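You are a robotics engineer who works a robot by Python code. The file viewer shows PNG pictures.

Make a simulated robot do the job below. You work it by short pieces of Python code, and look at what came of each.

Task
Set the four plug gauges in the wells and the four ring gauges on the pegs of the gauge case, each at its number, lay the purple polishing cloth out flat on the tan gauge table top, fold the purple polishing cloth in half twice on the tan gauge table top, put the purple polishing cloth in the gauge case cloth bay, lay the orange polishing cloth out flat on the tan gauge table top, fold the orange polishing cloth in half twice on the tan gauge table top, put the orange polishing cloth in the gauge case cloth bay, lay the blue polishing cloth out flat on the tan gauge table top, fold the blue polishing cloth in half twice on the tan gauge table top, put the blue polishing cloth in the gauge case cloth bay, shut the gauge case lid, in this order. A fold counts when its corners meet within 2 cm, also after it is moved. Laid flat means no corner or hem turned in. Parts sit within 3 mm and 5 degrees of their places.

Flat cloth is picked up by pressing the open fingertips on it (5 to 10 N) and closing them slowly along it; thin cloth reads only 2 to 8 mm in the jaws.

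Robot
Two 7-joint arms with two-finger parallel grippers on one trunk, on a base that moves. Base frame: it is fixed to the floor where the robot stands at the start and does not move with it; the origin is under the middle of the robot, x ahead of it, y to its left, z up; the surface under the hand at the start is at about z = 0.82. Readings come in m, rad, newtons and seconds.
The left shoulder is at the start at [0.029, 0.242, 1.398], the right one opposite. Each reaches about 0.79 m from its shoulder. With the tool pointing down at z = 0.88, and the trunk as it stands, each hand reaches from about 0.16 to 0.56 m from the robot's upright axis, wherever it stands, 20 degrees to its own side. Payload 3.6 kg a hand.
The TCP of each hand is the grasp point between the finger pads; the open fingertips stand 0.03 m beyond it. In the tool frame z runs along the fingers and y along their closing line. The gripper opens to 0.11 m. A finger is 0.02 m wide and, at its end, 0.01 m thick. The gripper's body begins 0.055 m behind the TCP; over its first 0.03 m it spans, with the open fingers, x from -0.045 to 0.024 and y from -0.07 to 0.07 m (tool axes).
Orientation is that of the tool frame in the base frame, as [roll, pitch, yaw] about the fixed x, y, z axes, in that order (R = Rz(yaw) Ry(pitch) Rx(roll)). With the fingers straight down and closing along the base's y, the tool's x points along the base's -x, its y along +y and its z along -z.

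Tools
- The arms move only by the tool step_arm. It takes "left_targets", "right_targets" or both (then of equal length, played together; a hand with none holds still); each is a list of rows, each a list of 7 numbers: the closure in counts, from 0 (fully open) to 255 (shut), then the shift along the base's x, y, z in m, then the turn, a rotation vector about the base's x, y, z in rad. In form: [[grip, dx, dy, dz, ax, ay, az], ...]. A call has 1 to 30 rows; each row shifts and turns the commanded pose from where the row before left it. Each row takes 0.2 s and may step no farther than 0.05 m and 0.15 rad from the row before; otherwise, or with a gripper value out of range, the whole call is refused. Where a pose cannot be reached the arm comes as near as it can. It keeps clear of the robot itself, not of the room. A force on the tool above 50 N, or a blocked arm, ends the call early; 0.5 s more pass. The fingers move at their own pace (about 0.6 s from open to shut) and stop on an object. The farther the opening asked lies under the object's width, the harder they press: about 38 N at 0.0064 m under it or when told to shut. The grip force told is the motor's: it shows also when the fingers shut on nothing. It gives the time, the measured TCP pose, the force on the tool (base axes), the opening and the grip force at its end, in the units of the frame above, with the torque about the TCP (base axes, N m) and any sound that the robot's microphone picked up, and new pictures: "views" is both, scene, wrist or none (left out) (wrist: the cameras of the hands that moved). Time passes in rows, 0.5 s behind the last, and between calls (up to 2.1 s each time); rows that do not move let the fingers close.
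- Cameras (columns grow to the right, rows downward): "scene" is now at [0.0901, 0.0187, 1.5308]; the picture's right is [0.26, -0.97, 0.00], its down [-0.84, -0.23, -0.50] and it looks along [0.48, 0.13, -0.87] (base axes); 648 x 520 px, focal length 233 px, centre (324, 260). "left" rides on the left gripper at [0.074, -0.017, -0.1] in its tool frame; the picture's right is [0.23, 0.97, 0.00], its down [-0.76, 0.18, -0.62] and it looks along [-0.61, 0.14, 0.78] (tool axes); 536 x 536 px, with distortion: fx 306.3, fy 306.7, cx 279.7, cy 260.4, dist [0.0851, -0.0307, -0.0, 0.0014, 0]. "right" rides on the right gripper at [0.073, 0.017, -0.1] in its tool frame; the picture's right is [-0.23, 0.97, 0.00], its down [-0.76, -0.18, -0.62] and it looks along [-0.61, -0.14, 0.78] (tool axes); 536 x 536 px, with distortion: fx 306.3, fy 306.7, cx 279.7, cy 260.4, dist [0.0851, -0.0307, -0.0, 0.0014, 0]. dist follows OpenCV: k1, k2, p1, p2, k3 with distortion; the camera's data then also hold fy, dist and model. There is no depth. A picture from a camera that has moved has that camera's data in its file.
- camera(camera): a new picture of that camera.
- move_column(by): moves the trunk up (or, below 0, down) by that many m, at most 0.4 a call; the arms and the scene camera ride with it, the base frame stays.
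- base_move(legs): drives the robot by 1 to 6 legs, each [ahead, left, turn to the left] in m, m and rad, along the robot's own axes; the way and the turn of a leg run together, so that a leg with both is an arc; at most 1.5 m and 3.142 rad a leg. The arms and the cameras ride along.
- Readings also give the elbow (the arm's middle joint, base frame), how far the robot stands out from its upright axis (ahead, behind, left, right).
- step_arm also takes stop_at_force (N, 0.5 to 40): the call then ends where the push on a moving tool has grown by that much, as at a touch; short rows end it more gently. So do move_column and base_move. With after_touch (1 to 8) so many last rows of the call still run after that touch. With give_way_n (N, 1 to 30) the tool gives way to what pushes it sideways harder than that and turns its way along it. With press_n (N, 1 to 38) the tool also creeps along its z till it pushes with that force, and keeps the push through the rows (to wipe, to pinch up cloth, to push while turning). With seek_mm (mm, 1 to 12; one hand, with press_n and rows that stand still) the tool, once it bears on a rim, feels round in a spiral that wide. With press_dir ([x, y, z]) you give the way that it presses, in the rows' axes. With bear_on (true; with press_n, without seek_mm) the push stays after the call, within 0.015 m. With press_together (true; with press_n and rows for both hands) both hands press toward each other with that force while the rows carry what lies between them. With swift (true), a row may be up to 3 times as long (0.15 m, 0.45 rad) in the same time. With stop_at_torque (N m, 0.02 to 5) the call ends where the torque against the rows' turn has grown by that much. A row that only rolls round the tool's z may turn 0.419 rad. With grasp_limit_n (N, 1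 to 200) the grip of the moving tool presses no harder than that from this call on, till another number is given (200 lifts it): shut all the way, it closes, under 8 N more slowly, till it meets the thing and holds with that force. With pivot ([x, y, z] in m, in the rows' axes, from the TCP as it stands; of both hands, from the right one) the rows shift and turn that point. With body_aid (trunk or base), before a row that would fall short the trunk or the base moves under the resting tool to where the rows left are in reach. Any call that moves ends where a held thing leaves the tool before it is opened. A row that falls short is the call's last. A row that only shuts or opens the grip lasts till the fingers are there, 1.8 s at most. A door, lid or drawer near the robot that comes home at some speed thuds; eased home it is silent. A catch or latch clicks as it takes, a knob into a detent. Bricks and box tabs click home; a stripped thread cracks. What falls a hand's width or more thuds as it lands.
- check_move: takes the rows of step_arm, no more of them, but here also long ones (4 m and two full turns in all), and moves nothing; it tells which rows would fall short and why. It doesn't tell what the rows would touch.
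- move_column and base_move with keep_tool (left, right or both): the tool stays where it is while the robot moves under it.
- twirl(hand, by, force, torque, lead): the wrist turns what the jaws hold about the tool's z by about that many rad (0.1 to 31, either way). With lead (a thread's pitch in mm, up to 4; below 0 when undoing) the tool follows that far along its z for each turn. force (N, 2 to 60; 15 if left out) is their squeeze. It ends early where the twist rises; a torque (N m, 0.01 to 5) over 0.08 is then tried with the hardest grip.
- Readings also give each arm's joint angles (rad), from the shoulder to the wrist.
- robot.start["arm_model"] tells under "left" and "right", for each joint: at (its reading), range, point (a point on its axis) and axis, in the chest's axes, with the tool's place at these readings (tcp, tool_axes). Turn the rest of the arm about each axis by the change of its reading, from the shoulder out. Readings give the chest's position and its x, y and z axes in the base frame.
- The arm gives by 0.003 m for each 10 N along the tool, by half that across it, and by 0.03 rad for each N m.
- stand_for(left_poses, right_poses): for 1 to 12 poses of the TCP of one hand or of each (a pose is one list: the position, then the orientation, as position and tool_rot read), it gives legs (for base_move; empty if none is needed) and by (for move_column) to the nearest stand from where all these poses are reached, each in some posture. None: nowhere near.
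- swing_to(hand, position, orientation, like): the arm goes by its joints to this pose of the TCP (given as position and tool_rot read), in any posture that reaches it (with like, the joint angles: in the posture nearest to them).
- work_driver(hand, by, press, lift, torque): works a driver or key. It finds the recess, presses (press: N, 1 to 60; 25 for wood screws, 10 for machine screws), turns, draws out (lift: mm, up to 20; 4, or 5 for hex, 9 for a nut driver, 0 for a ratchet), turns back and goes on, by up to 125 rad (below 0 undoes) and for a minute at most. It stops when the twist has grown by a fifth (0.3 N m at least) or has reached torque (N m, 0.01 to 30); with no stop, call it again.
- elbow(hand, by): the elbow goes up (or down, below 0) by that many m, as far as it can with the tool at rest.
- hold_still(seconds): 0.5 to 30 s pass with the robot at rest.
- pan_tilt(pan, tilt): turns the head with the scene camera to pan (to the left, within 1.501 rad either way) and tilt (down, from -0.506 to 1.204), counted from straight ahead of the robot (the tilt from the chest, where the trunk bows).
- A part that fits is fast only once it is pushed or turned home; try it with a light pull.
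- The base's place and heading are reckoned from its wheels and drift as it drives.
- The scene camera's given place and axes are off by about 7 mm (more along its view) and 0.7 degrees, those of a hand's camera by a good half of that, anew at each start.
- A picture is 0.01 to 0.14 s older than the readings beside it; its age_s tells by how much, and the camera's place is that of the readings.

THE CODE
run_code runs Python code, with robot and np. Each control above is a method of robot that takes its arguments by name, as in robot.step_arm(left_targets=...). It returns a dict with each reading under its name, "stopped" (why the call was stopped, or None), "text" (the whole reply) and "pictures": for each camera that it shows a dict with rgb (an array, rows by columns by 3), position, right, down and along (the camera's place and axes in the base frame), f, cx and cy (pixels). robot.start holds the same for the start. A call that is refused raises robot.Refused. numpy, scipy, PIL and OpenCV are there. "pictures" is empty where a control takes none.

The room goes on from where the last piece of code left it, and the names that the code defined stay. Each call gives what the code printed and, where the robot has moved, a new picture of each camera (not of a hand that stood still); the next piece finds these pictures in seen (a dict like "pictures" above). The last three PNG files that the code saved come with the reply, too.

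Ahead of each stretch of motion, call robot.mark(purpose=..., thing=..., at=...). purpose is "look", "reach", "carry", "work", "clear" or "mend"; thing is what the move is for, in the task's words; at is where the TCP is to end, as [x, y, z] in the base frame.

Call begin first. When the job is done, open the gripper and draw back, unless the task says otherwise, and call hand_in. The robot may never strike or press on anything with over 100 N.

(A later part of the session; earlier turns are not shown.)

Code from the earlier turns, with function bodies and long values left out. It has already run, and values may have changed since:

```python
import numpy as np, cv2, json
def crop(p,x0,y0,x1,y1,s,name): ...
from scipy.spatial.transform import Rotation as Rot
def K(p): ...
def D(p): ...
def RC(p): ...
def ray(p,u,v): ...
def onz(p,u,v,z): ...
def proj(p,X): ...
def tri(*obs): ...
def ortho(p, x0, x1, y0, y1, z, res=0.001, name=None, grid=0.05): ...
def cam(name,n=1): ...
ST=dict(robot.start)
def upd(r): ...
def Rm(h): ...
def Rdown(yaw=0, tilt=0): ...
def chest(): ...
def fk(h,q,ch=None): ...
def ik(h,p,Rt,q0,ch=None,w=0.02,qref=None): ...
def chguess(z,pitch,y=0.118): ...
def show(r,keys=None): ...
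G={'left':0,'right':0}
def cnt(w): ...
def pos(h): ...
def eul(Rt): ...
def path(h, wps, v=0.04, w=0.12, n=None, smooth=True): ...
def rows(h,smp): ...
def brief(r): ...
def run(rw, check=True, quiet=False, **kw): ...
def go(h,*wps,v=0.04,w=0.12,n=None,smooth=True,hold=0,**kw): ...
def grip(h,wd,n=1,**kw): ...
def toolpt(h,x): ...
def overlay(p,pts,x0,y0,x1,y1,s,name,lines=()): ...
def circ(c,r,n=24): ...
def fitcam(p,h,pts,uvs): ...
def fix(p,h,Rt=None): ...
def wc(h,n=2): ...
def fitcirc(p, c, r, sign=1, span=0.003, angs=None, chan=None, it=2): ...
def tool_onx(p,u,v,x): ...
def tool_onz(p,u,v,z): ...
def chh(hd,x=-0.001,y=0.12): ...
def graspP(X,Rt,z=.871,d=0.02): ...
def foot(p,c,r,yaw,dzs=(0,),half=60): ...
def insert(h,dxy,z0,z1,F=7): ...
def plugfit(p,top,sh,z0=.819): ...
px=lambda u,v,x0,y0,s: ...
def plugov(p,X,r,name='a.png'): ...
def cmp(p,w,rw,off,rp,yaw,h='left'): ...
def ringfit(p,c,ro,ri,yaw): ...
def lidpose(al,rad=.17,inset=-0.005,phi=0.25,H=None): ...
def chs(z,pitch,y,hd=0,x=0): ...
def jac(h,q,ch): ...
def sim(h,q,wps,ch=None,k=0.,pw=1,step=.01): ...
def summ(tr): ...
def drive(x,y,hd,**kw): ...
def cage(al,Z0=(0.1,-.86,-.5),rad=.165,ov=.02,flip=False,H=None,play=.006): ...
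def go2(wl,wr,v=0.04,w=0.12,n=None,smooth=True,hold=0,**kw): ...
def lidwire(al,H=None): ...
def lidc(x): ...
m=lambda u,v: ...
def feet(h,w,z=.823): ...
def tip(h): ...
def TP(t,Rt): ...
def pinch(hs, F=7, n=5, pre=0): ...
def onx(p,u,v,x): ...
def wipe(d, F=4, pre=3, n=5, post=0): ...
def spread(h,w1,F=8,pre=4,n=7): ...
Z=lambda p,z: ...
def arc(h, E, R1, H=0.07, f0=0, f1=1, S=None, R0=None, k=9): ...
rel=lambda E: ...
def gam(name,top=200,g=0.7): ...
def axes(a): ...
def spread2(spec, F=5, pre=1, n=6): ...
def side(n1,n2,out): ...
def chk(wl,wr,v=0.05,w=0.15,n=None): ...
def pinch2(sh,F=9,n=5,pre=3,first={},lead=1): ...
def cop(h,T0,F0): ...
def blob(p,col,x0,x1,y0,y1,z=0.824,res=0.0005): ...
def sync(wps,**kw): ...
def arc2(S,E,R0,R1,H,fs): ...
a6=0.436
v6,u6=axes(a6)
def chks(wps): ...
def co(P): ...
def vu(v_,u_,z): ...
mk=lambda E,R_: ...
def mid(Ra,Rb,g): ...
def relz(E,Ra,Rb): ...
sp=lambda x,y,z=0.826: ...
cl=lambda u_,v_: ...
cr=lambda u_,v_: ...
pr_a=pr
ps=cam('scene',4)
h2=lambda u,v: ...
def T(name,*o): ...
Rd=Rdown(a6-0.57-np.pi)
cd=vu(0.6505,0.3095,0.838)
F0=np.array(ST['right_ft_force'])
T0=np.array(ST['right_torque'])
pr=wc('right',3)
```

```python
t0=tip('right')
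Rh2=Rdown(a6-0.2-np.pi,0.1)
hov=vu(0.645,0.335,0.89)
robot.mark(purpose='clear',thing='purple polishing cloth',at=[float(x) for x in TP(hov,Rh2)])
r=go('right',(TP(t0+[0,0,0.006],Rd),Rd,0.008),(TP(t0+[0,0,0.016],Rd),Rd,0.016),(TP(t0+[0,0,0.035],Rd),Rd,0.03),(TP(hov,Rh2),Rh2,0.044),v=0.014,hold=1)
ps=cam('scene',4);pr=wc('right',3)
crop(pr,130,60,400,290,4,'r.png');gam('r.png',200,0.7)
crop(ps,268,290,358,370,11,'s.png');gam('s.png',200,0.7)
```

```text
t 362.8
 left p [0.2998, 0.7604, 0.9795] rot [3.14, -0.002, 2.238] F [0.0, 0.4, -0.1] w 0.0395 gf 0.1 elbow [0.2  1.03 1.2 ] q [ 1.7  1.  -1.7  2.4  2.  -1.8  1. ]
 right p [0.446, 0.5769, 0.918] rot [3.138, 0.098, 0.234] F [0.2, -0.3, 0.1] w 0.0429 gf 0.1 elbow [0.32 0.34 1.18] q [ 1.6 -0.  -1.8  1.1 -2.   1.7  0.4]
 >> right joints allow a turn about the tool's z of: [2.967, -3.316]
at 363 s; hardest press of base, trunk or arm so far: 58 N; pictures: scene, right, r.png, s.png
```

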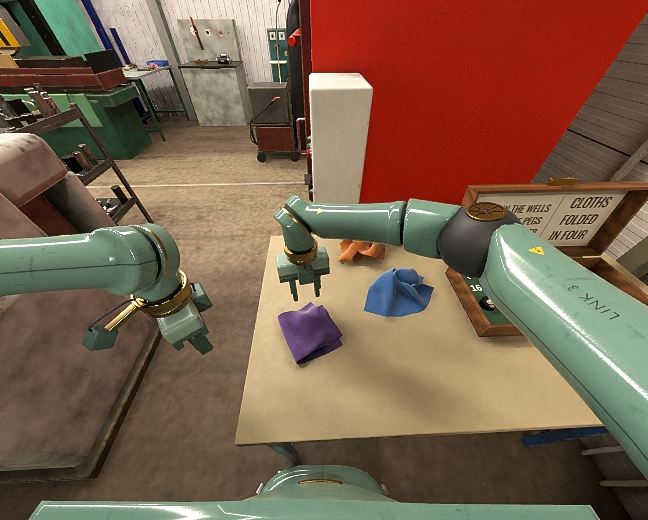

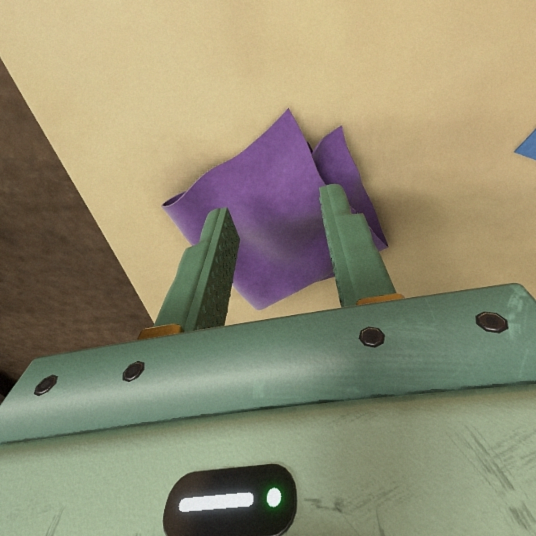

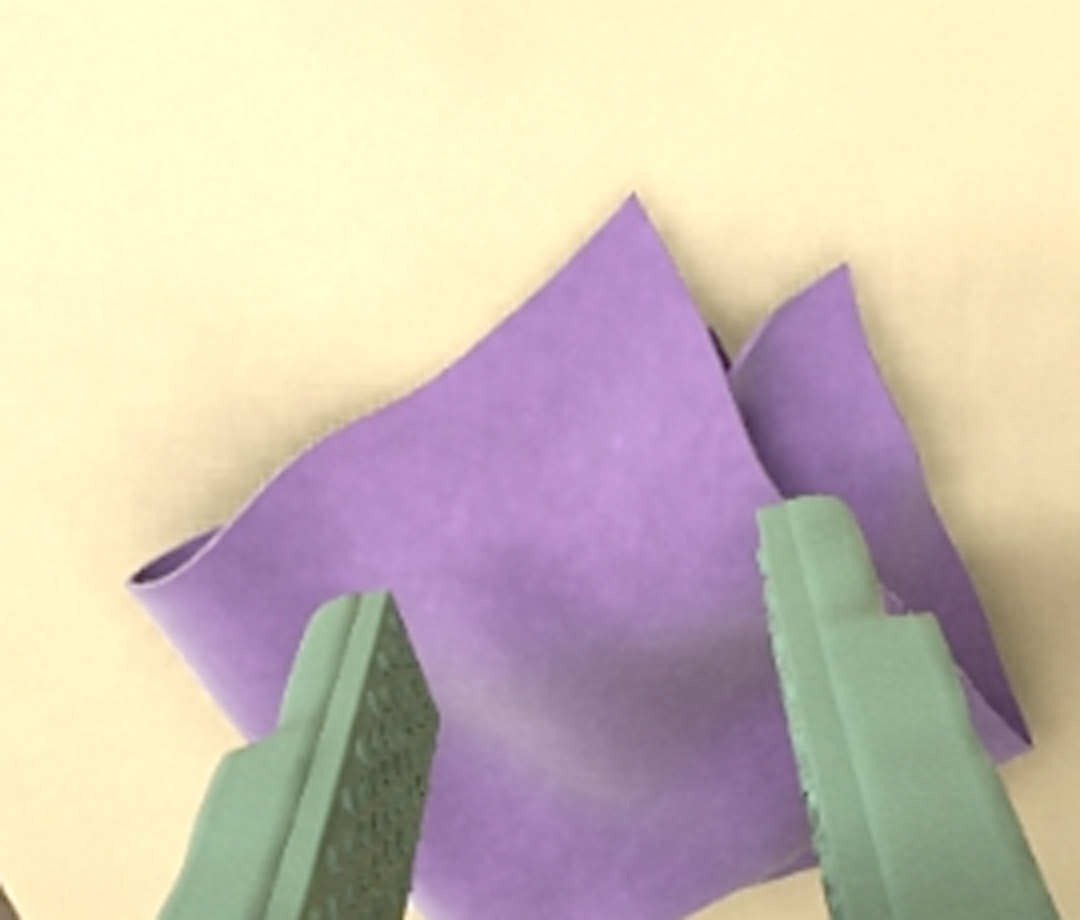

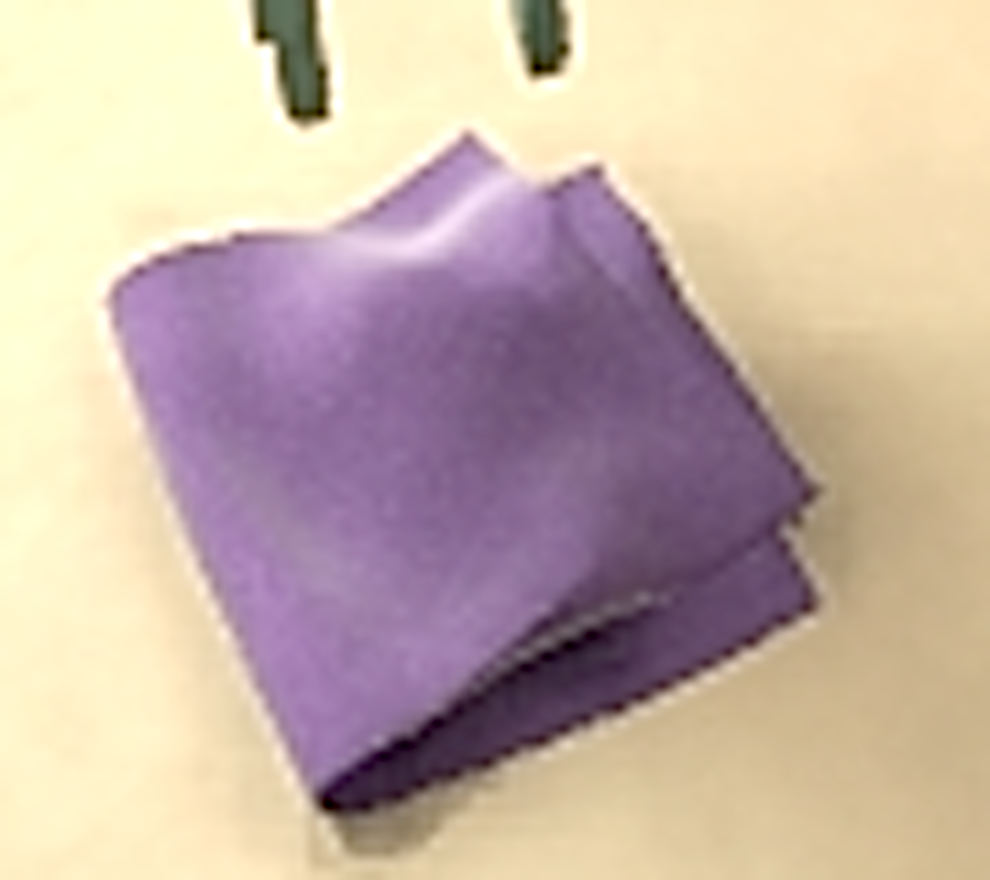

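```python
L4=T('L4',(ps,*px(470,130,268,290,11)),(pr,*px(634,192,130,60,4)))
L3=T('L3',(ps,*px(600,165,268,290,11)),(pr,*px(848,263,130,60,4)))
for z in(.824,.83): print(z,co(onz(pr,*px(634,192,130,60,4),z)),co(onz(pr,*px(848,263,130,60,4),z)),co(onz(pr,*px(710,327,130,60,4),.822)))
print(np.linalg.norm(L4-L3))
print(co(onz(ps,*px(818,605,268,290,11),.823)),co(onz(ps,*px(820,490,268,290,11),.832)),co(onz(ps,*px(318,805,268,290,11),.83)))
```

```text
L4 [0.4706 0.571  0.825 ] [0.6677 0.3189] [0.0007, 0.0007]
L3 [0.4606 0.539  0.8245] [0.6451 0.294 ] [0.0004, 0.0004]
0.824 [0.6671 0.3183] [0.6448 0.2936] [0.644  0.3154]
0.83 [0.669  0.3177] [0.6474 0.2939] [0.644  0.3154]
0.0335603873127912
[0.5243 0.2982] [0.5438 0.2878] [0.5278 0.4115]
at 363 s; hardest press of base, trunk or arm so far: 58 N; pictures: none, as the robot has not moved
```

```python
for uv in[(634,192),(540,280),(440,375),(330,435),(225,520),(710,327),(760,455),(848,263),(775,312),(735,370),(918,460),(1032,745)]:
    print(uv,[co(onz(pr,*px(*uv,130,60,4),z)) for z in(.825,.835)])
RL4=Rot.from_rotvec(v6*0.035)*Rdown(a6+0.2-np.pi)
cL4=vu(0.654,0.344,0.85)
wl=[(np.array([0.37,0.68,0.96]),mid(Rm('left'),RL4,0.6),0.036),(TP(cL4+[0,0,0.03],RL4),RL4,0.036),(TP(cL4,RL4),RL4,0.036)]
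Rr_=Rdown(a6-np.pi)
wr=[(np.array([0.46,0.47,0.94]),Rr_,0.04),(np.array([0.47,0.40,0.95]),Rr_,0.04),(np.array([0.47,0.39,0.95]),Rr_,0.04)]
print(chk(wl,wr,v=0.04,w=0.13))
```

```text
(634, 192) [array([0.6674, 0.3182]), array([0.6706, 0.3173])]
(540, 280) [array([0.6625, 0.3354]), array([0.6658, 0.3336])]
(440, 375) [array([0.6563, 0.3559]), array([0.66 , 0.353])]
(330, 435) [array([0.6551, 0.3768]), array([0.6589, 0.3728])]
(225, 520) [array([0.6495, 0.4013]), array([0.6536, 0.396 ])]
(710, 327) [array([0.6453, 0.3152]), array([0.6496, 0.3145])]
(760, 455) [array([0.6221, 0.3152]), array([0.6277, 0.3145])]
(848, 263) [array([0.6452, 0.2937]), array([0.6495, 0.2941])]
(775, 312) [array([0.6432, 0.3056]), array([0.6476, 0.3053])]
(735, 370) [array([0.6374, 0.314 ]), array([0.6421, 0.3134])]
(918, 460) [array([0.6099, 0.292 ]), array([0.6161, 0.2926])]
(1032, 745) [array([0.5383, 0.2871]), array([0.5484, 0.2879])]
(15, 'every row is in reach')
at 363 s; hardest press of base, trunk or arm so far: 58 N; pictures: scene
```

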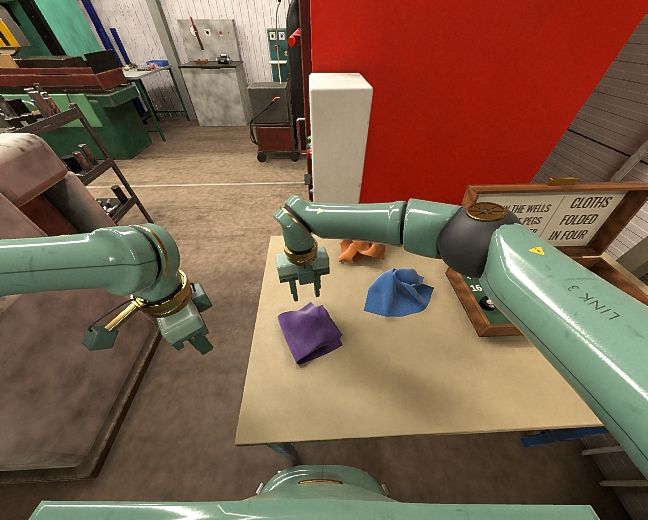

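```python
robot.mark(purpose='mend',thing='purple polishing cloth',at=[float(x) for x in wl[-1][0]])
cL4=vu(0.654,0.344,0.843)
wl[-1]=(TP(cL4,RL4),RL4,0.036)
r=go2(wl,wr,v=0.04,w=0.13,hold=1)
pl=wc('left',3)
overlay(pl,[],130,60,400,290,4,'l.png',lines=feet('left',0.036,0.825));gam('l.png',200,0.7)
```

```text
t 366.2
 left p [0.4487, 0.5875, 0.8729] rot [-3.105, -0.004, 0.641] F [0.1, 0.2, 0.3] w 0.0364 gf 0.1 elbow [0.31 0.83 1.1 ] q [ 1.3  0.3 -1.5  1.4  1.8 -1.8 -0.8]
 right p [0.4701, 0.3896, 0.9501] rot [3.142, 0.005, 0.438] F [0.2, 0.2, 0.0] w 0.0398 gf 0.2 elbow [0.3  0.17 1.21] q [ 1.7  0.5 -1.8  1.6 -2.   1.6  0.1]
 >> left joints allow a turn about the tool's z of: [2.269, -4.189]
 >> right joints allow a turn about the tool's z of: [3.316, -3.142]
at 366 s; hardest press of base, trunk or arm so far: 58 N; pictures: scene, right, left, l.png
```

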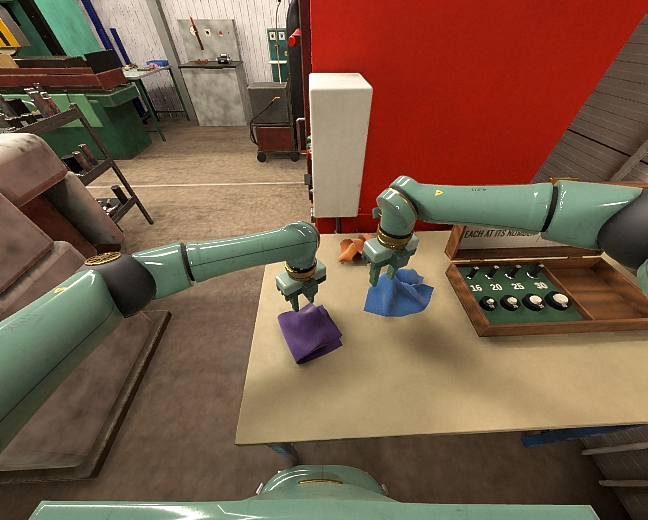

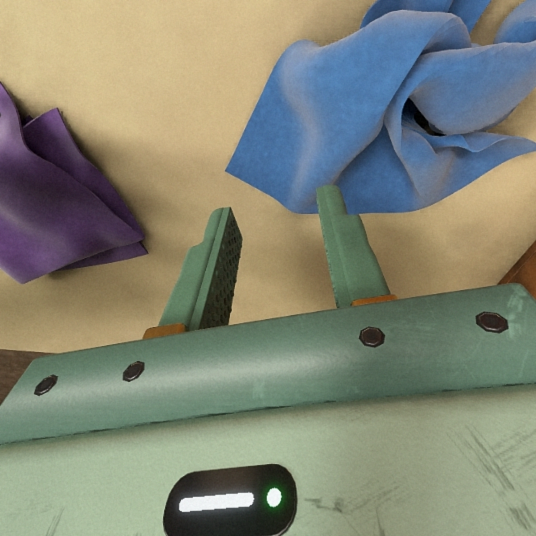

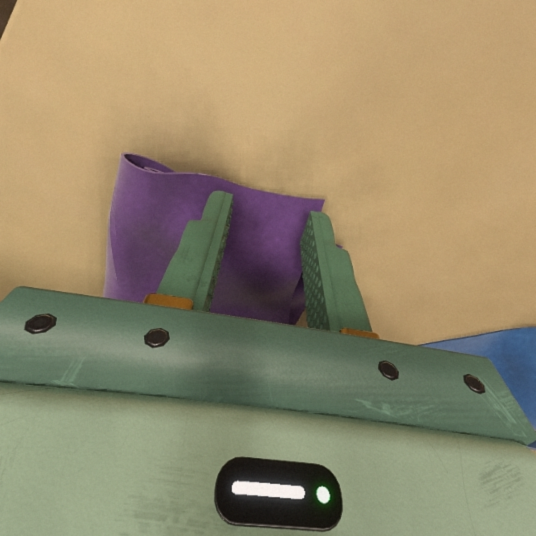

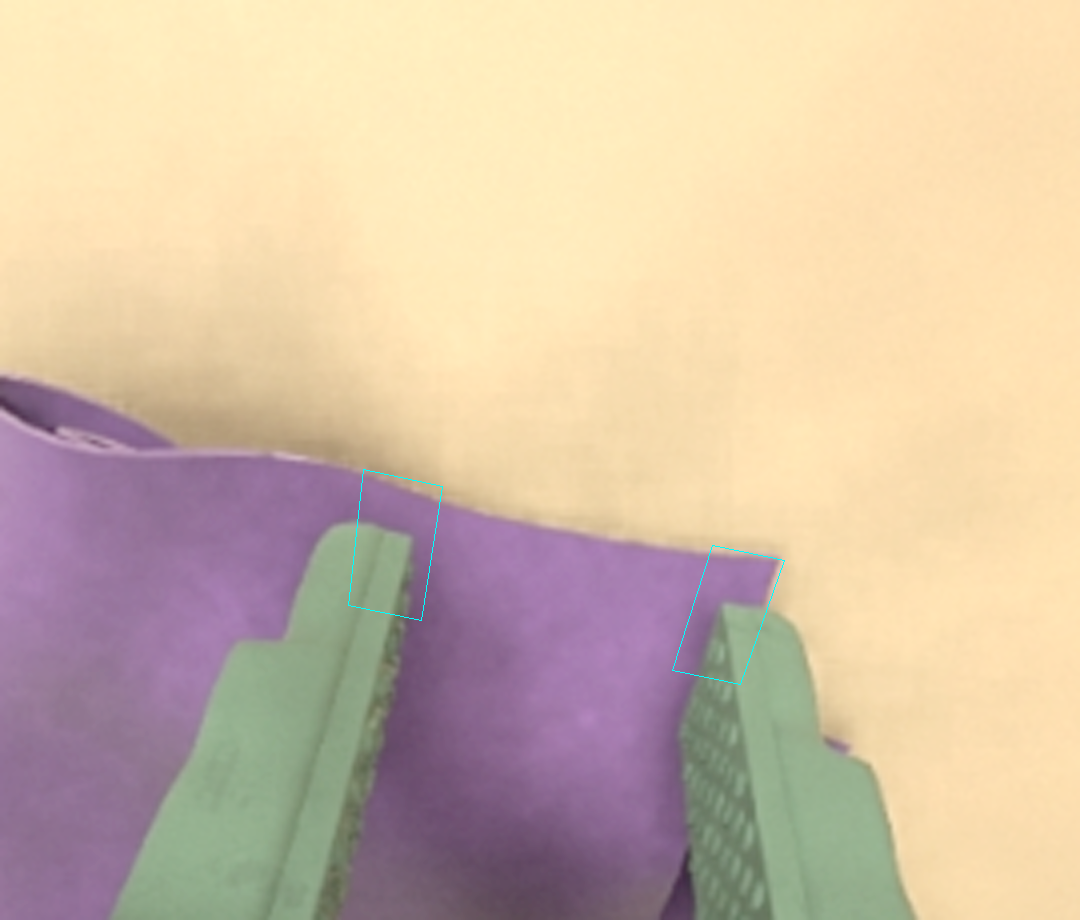

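```python
cL4=vu(0.657,0.345,0.827)
robot.mark(purpose='mend',thing='purple polishing cloth',at=[float(x) for x in TP(cL4,RL4)])
F0=np.array(ST['left_ft_force']);T0=np.array(ST['left_torque'])
r=go('left',(TP(cL4,RL4),RL4,0.036),n=2,quiet=True)
ydir=RL4.apply([0,1,0]);ydir*=np.sign(ydir@u6)
r=pinch2({'left':ydir*0.011},F=9,n=5,pre=3)
print(cop('left',T0,F0),co(tip('left')),tip('left'))
pl=wc('left',3)
crop(pl,130,60,400,290,4,'l.png');gam('l.png',200,0.7)
```

```text
t 374.3
 left p [0.4435, 0.597, 0.8537] rot [-3.114, -0.007, 0.632] F [1.2, -0.2, 7.2] w 0.0026 gf 18.8 elbow [0.3  0.84 1.09] q [ 1.3  0.3 -1.5  1.4  1.8 -1.8 -0.8]
 right p [0.4697, 0.3897, 0.9502] rot [3.14, 0.005, 0.436] F [0.2, 0.1, 0.1] w 0.0398 gf 0.1 elbow [0.3  0.17 1.21] q [ 1.7  0.5 -1.8  1.6 -2.   1.6  0.1]
 >> left joints allow a turn about the tool's z of: [2.094, -3.84]
(array([-0.0096,  0.008 ]), array([ 0.7,  0.8, -6.9])) [0.6542 0.3547] [0.4432 0.5978 0.8237]
at 374 s; hardest press of base, trunk or arm so far: 58 N; pictures: scene, left, l.png
```

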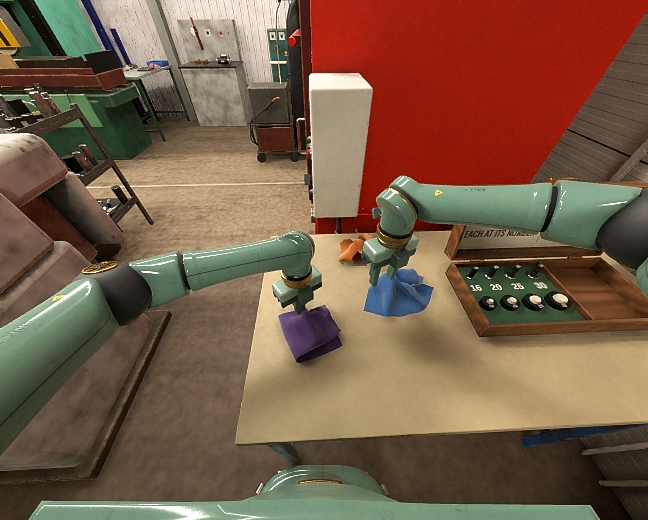

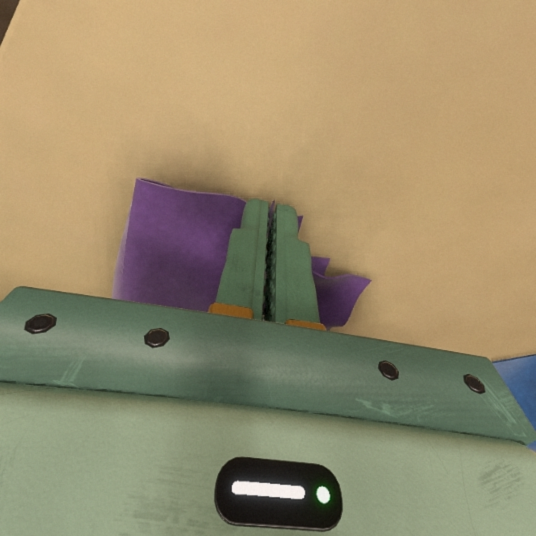

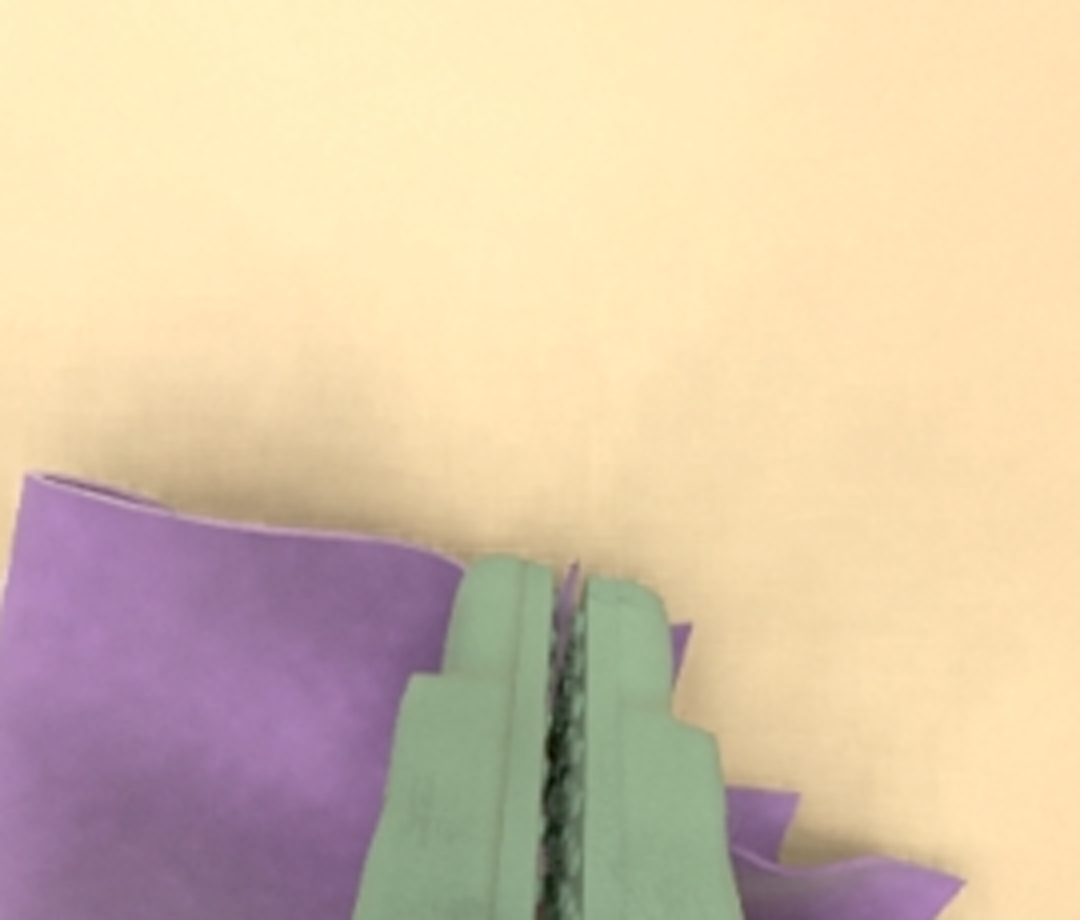

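```python
RLa=Rdown(-2.2,0.1);RLb=Rdown(-1.6,0.35)
wl=[(TP(vu(0.645,0.365,0.865),RL4),RL4,0),(TP(vu(0.60,0.405,0.89),RLa),RLa,0),(TP(vu(0.56,0.425,0.89),RLb),RLb,0)]
RL3=Rot.from_rotvec(v6*0.04)*Rdown(a6-0.2-np.pi)
cL3=vu(0.635,0.318,0.865)
wr=[(np.array([0.468,0.40,0.95]),Rr_,0.038),(np.array([0.46,0.47,0.93]),RL3,0.036),(TP(cL3,RL3),RL3,0.036)]
def tw(h,wps,ns):
    # waypoints reached at given row counts
    out=[];p0=pos(h);R0=Rm(h);w0=0.11*(1-G[h]/255)
    for (p,R_,w_),n in zip(wps,ns):
        for k in range(1,n+1):
            g=k/n;out.append((p0+(np.array(p)-p0)*g,mid(R0,R_,g),w0+(w_-w0)*g))
        p0,R0,w0=np.array(p),R_,w_
    return out
W={'left':tw('left',wl,[2,4,5])+[wl[-1]]*2,'right':tw('right',wr,[4,4,5])}
print(chks(W))
```

```text
every row is in reach
at 374 s; hardest press of base, trunk or arm so far: 58 N; pictures: scene
```

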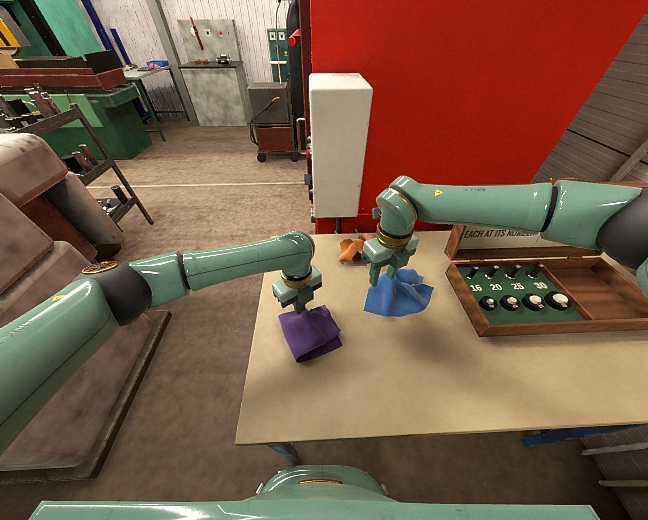

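```python
robot.mark(purpose='mend',thing='purple polishing cloth',at=[float(x) for x in wr[-1][0]])
r=sync(W)
pr=wc('right',3)
overlay(pr,[],130,60,400,290,4,'r.png',lines=feet('right',0.036,0.824));gam('r.png',200,0.7)
ortho(pr,0.35,0.55,0.47,0.67,0.824,0.00025,'o.png')
```

```text
t 377.4
 left p [0.3279, 0.6332, 0.9145] rot [-3.135, 0.349, 1.541] F [0.1, 0.3, 0.4] w 0.0026 gf 19.2 elbow [0.24 0.97 1.11] q [ 1.3  0.8 -1.5  2.1  1.7 -1.4  0.1]
 right p [0.4424, 0.5554, 0.8945] rot [-3.098, 0.005, 0.239] F [0.0, 0.2, 0.1] w 0.0369 gf 0.1 elbow [0.33 0.3  1.16] q [ 1.6  0.1 -1.8  1.3 -2.1  1.5  0.5]
 >> left joints allow a turn about the tool's z of: [3.142, -2.793]
 >> right joints allow a turn about the tool's z of: [2.793, -3.491]
at 378 s; hardest press of base, trunk or arm so far: 58 N; pictures: scene, right, left, r.png, o.png
```

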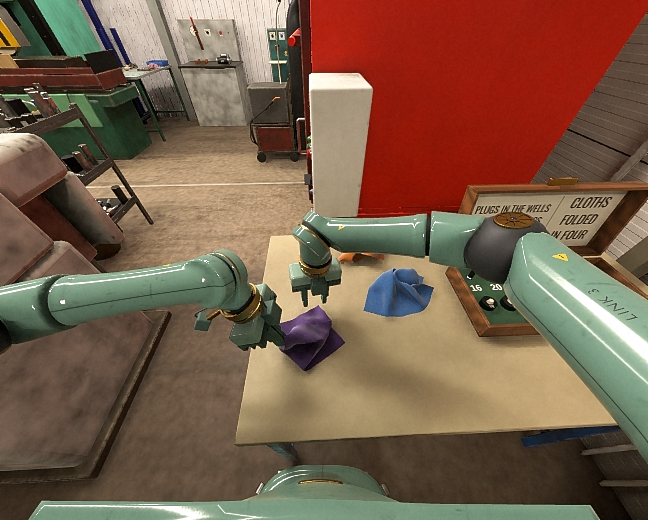

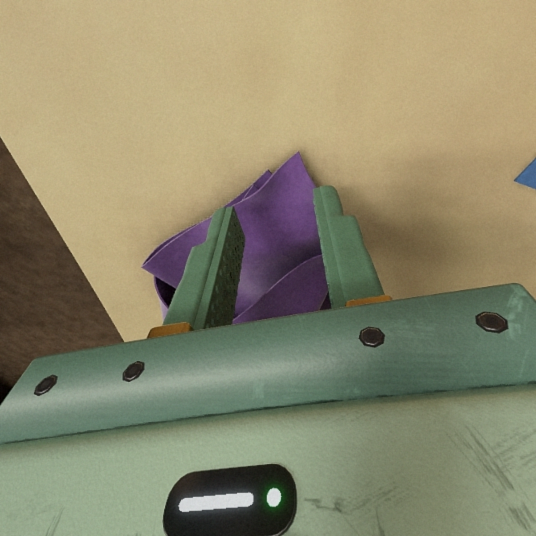

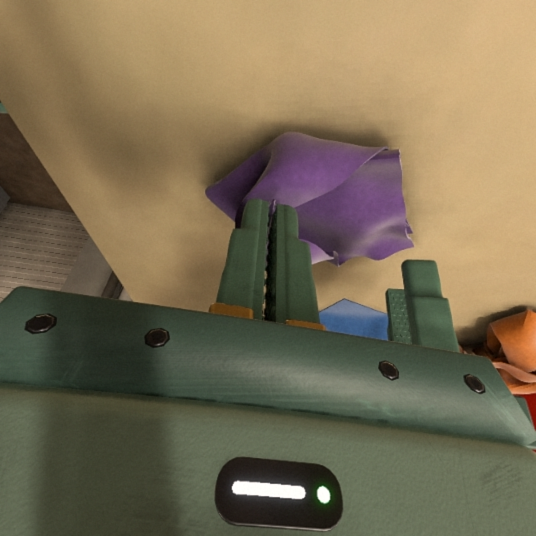

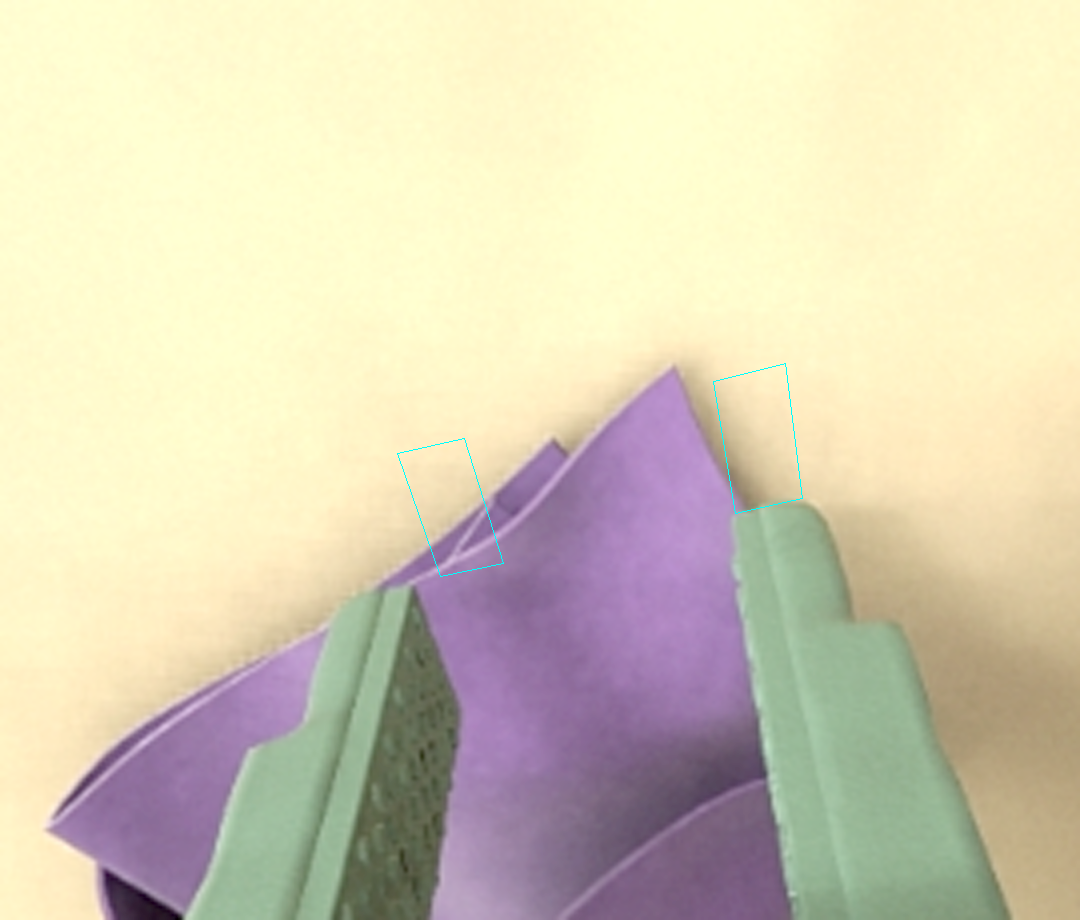

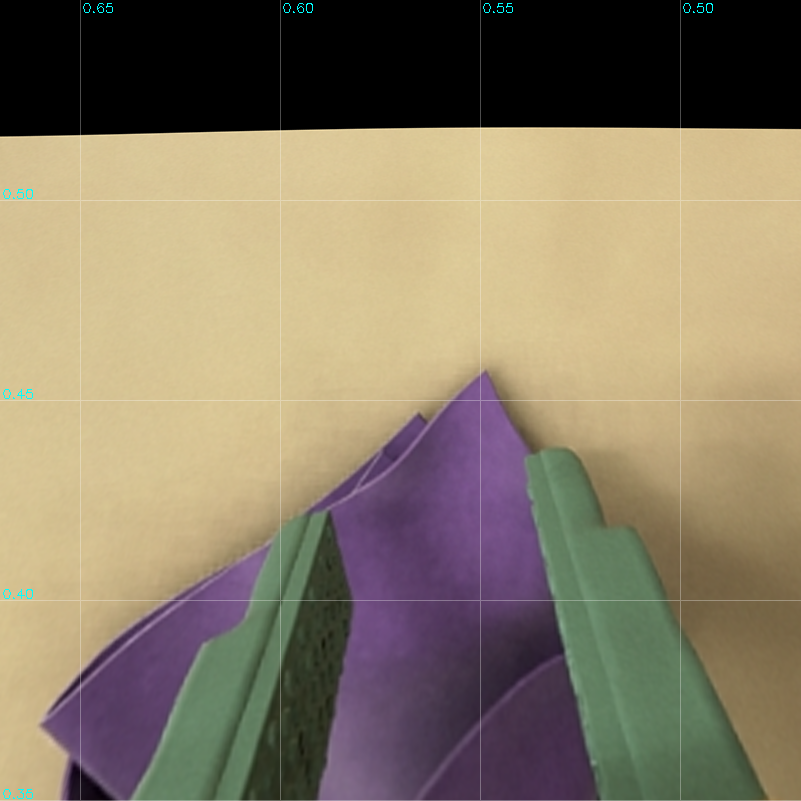

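```python
tp3=onz(pr,*px(675,367,130,60,4),.824);print(co(tp3),co(onz(pr,*px(440,570,130,60,4),.827)),co(onz(pr,*px(745,510,130,60,4),.824)))
RL3=Rot.from_rotvec(v6*0.04)*Rdown(a6+0.15-np.pi)
y3=RL3.apply([0,1,0]);y3*=np.sign(y3@u6);y3[2]=0
x3=np.array([y3[1],-y3[0],0])
c3=Z(tp3+y3*(0.009+0.018)-x3*0.011,0.826);print(co(c3))
robot.mark(purpose='mend',thing='purple polishing cloth',at=[float(x) for x in TP(c3,RL3)])
r=go('right',(TP(c3+[0,0,0.014],RL3),RL3,0.036),(TP(c3,RL3),RL3,0.036),v=0.015,quiet=True)
F0=np.array(ST['right_ft_force']);T0=np.array(ST['right_torque']);print(F0)
r=pinch2({'right':y3*0.004},F=9,n=5,pre=3)
print(cop('right',T0,F0),co(tip('right')),tip('right'))
pr=wc('right',3)
crop(pr,130,60,400,290,4,'r.png');gam('r.png',200,0.7)
```

```text
[0.6462 0.3041] [0.6331 0.348 ] [0.6226 0.3024]
[0.6313 0.3291]
Traceback (most recent call last):
  File "code187", line 7, in <module>
    r=go('right',(TP(c3+[0,0,0.014],RL3),RL3,0.036),(TP(c3,RL3),RL3,0.036),v=0.015,quiet=True)
                  ~~^^^^^^^^^^^^^^^^^^^^
  File "code85", line 3, in TP
    def TP(t,Rt): return np.array(t,float)-Rt.apply([0,0,.03])
                         ~~~~~~~~~~~~~~~~~^~~~~~~~~~~~~~~~~~~~
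ValueError: operands could not be broadcast together with shapes (6,) (3,)
at 378 s; hardest press of base, trunk or arm so far: 58 N; pictures: none, as the robot has not moved
```

```python
Z=lambda p,z:np.array([p[0],p[1],z],float)
c3=Z(c3,0.826)
robot.mark(purpose='mend',thing='purple polishing cloth',at=[float(x) for x in TP(c3,RL3)])
r=go('right',(TP(c3+[0,0,0.014],RL3),RL3,0.036),(TP(c3,RL3),RL3,0.036),v=0.015,quiet=True)
F0=np.array(ST['right_ft_force']);T0=np.array(ST['right_torque']);print(F0)
r=pinch2({'right':y3*0.004},F=9,n=5,pre=3)
print(cop('right',T0,F0),co(tip('right')),tip('right'))
pr=wc('right',3)
crop(pr,130,60,400,290,4,'r.png');gam('r.png',200,0.7)
```

```text
[ 0.1 -0.4  3.1]
t 387.2
 left p [0.3276, 0.6332, 0.9147] rot [-3.135, 0.349, 1.541] F [-0.3, 0.1, 0.9] w 0.0026 gf 19.5 elbow [0.24 0.97 1.11] q [ 1.3  0.8 -1.5  2.1  1.7 -1.4  0.1]
 right p [0.4314, 0.5682, 0.8568] rot [-3.103, -0.012, 0.588] F [0.8, 0.1, 8.8] w 0.0029 gf 8.4 elbow [0.32 0.31 1.14] q [ 1.5  0.  -1.9  1.2 -2.1  1.4  0.2]
 >> right joints allow a turn about the tool's z of: [3.142, -3.316]
(array([-0.0024, -0.0055]), array([ 0.9, -0.2, -5.7])) [0.6312 0.3341] [0.4311 0.5694 0.8268]
at 387 s; hardest press of base, trunk or arm so far: 58 N; pictures: scene, right, r.png
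```

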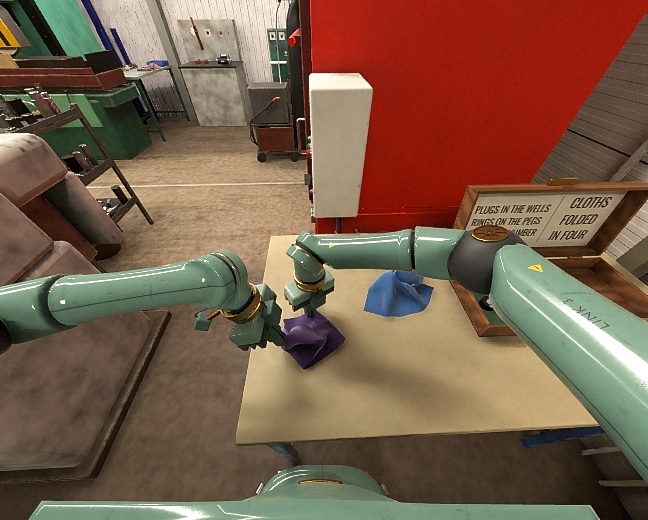

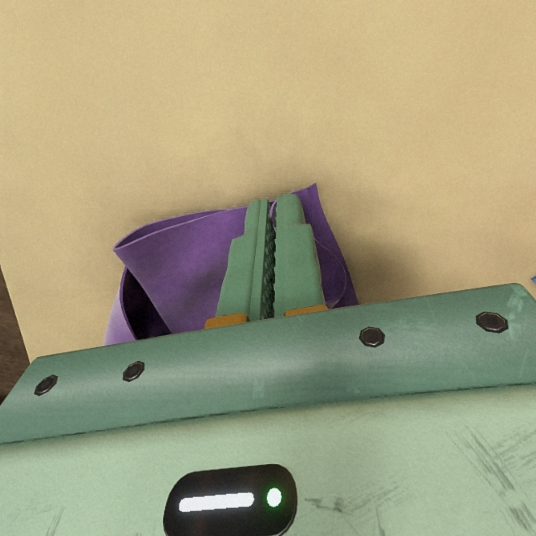

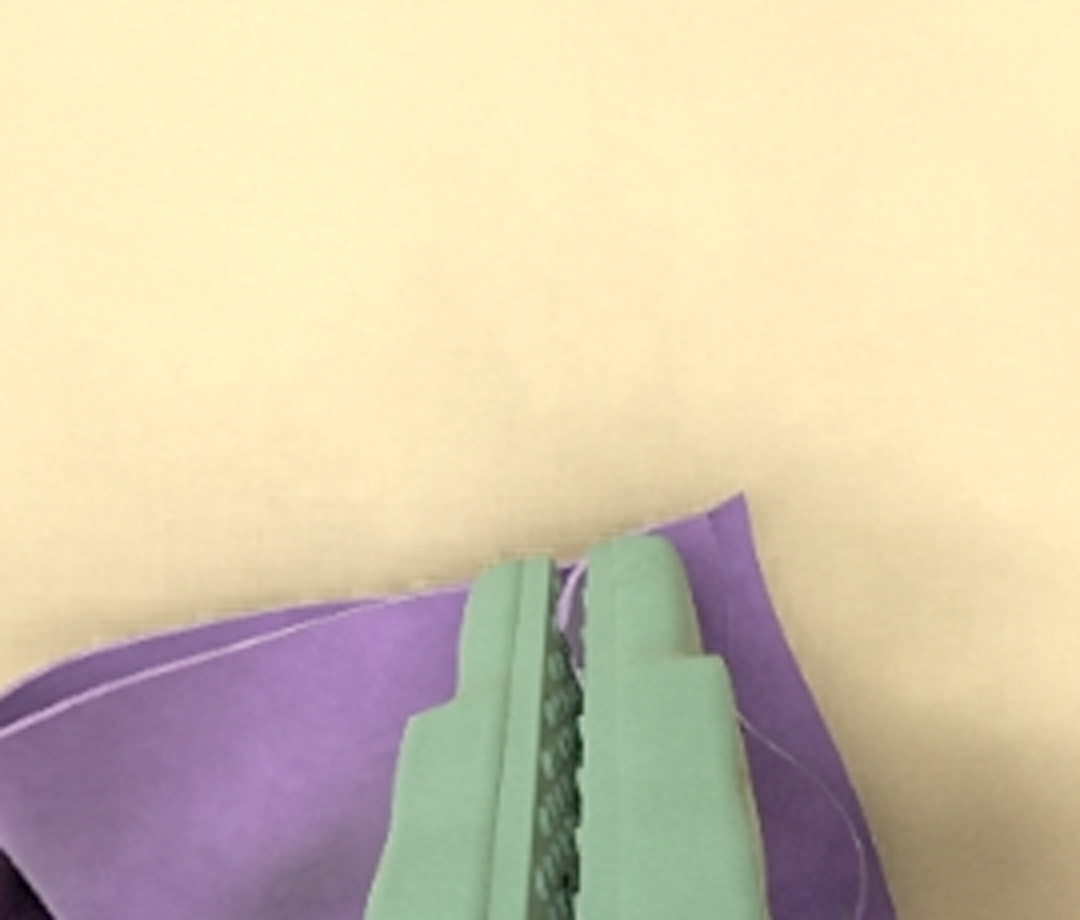

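```python
def TW(t,yaw,tilt=0,w=0): 
    R_=Rdown(yaw,tilt);return (TP(t,R_),R_,w)
wl=[TW((0.335,0.64,0.925),-1.57,0.3),TW((0.355,0.65,0.97),-1.55,0.2),TW((0.395,0.645,1.035),-1.52,0.1),TW((0.44,0.645,1.075),-1.5,0.05),TW((0.495,0.675,1.075),-1.5,0)]
wr=[TW((0.432,0.55,0.88),-2.8),TW((0.435,0.52,0.95),-3.3),TW((0.44,0.495,1.03),-3.95),TW((0.455,0.48,1.075),-4.5),TW((0.495,0.449,1.075),-4.65)]
ns=[3,4,5,4,4]
W={'left':tw('left',wl,ns),'right':tw('right',wr,ns)}
t=chks(W);print(t)
if 'every row' in t:
    robot.mark(purpose='mend',thing='purple polishing cloth',at=[float(x) for x in wr[-1][0]])
    r=sync(W)
    ps=cam('scene',3);crop(ps,220,150,480,380,4,'s.png')
```

```text
every row is in reach
t 391.7
 left p [0.4962, 0.6749, 1.104] rot [3.136, 0.0, 1.641] F [-0.3, 0.2, 0.0] w 0.0026 gf 19.2 elbow [0.31 0.89 1.26] q [ 1.9  0.5 -1.5  1.4  2.4 -2.1  0.2]
 right p [0.4954, 0.4483, 1.1007] rot [-3.142, 0.002, -1.513] F [0.1, -0.1, 0.5] w 0.0029 gf 8.0 elbow [0.32 0.22 1.27] q [ 1.9  0.3 -1.6  1.3 -2.1  2.   1.8]
 >> left joints allow a turn about the tool's z of: [3.665, -3.491]
 >> right joints allow a turn about the tool's z of: [1.571, -4.887]
at 392 s; hardest press of base, trunk or arm so far: 58 N; pictures: scene, right, left, s.png
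```

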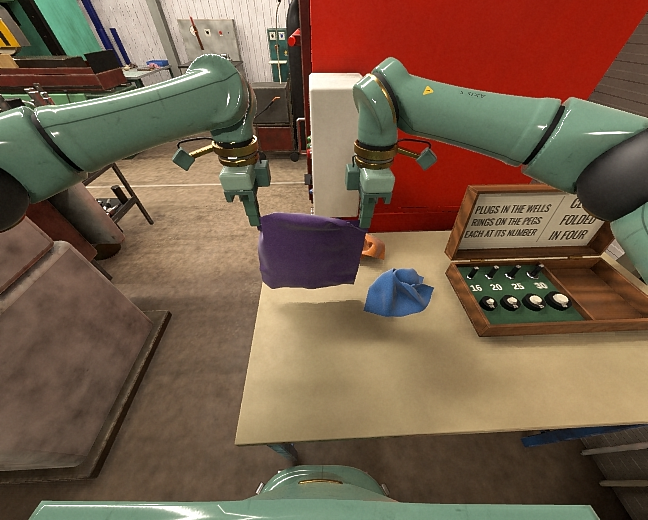

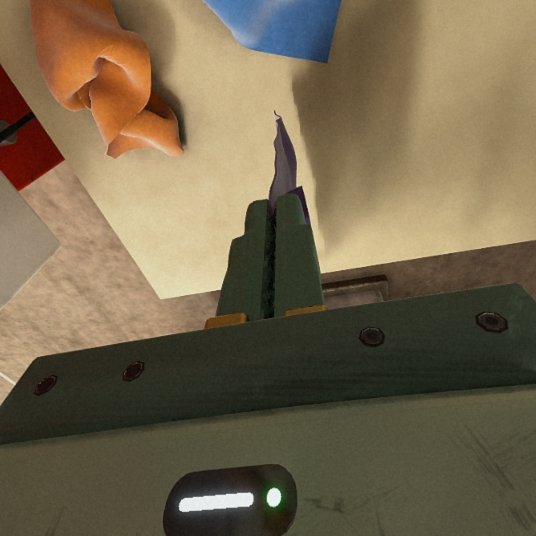

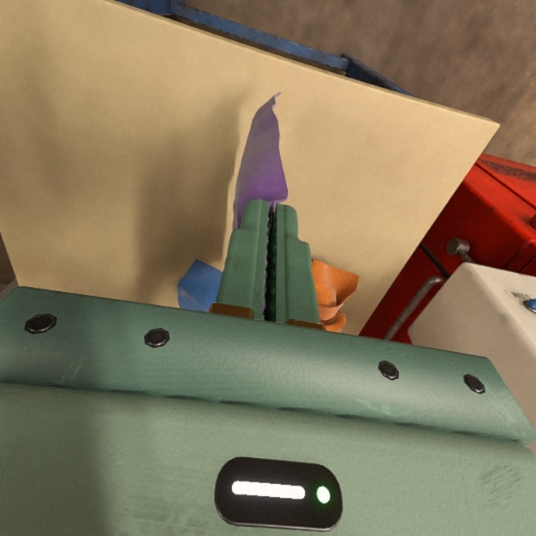

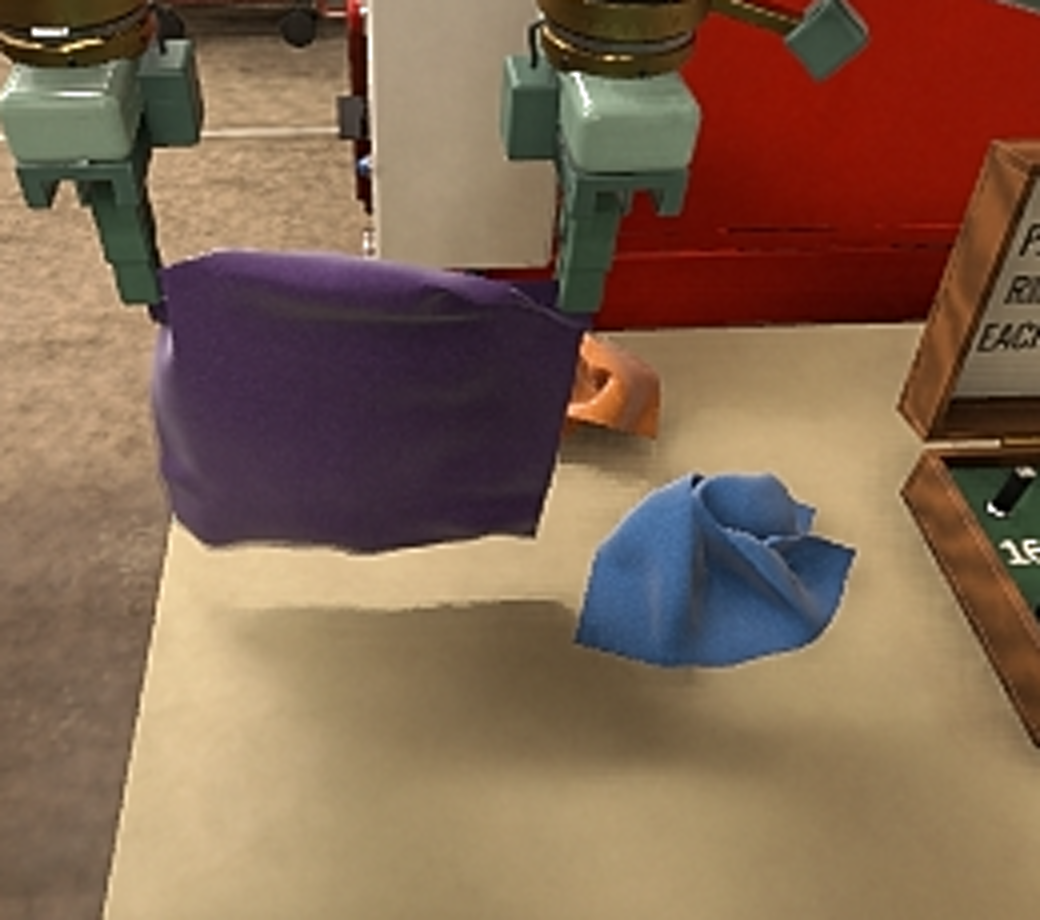

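```python
def layW(yl,yr,pts,yawl=-1.57,yawr=-4.71):
    wl=[];wr=[]
    for x,z,ln,w_ in pts:
        Rl_=Rot.from_rotvec([0,-ln,0])*Rdown(yawl);Rr_=Rot.from_rotvec([0,-ln,0])*Rdown(yawr)
        wl.append((TP((x,yl,z),Rl_),Rl_,w_));wr.append((TP((x,yr,z),Rr_),Rr_,w_))
    return wl,wr
wl,wr=layW(0.674,0.446,[(0.492,1.03,0,0),(0.472,0.995,0.05,0),(0.38,0.91,0.2,0),(0.305,0.86,0.3,0),(0.268,0.845,0.3,0)],-1.52,-4.67)
print(wl[-1][1].apply([0,0,1]))
n,t=chk(wl,wr,v=0.02);print(n,t)
if 'every row' in t:
    robot.mark(purpose='mend',thing='purple polishing cloth',at=[float(x) for x in wr[-1][0]])
    r=go2(wl,wr,v=0.02,hold=1)
    ps=cam('scene',3);ortho(ps,0.15,0.6,0.33,0.78,0.824,0.00045,'o.png')
```

```text
[ 0.2955  0.     -0.9553]
19 right hand would fall short: row 18 (row 18: joint 5, 7 at its end (1 is at the shoulder); short by 0.009 m and 0.0 rad; another posture of the arm reaches the last pose; with body_aid the robot looks for a place from which the rows are in reach)
at 393 s; hardest press of base, trunk or arm so far: 58 N; pictures: scene
```

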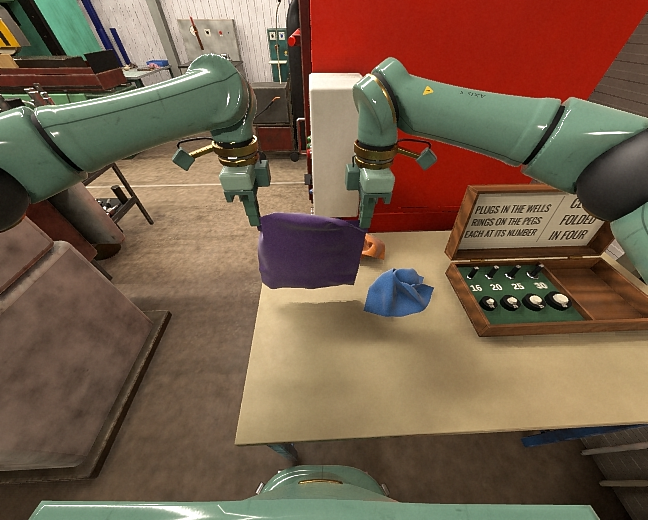

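```python
for ln,yr_ in[(0.3,-4.55),(0.2,-4.6),(0.1,-4.67),(0.2,-4.5),(0.3,-4.45)]:
    wl,wr=layW(0.674,0.446,[(0.492,1.03,0,0),(0.472,0.995,0.05,0),(0.38,0.91,ln*.7,0),(0.305,0.86,ln,0),(0.268,0.845,ln,0),(0.25,0.87,ln,0.04)],-1.52,yr_)
    print(ln,yr_,chk(wl,wr,v=0.02)[1][:110])
```

```text
0.3 -4.55 left hand would fall short: row 21 (row 21: joint 4 at its end (1 is at the shoulder); short by 0.008 m and 0.
0.2 -4.6 every row is in reach
0.1 -4.67 every row is in reach
0.2 -4.5 every row is in reach
0.3 -4.45 left hand would fall short: row 21 (row 21: joint 4 at its end (1 is at the shoulder); short by 0.008 m and 0.
at 393 s; hardest press of base, trunk or arm so far: 58 N; pictures: scene
```

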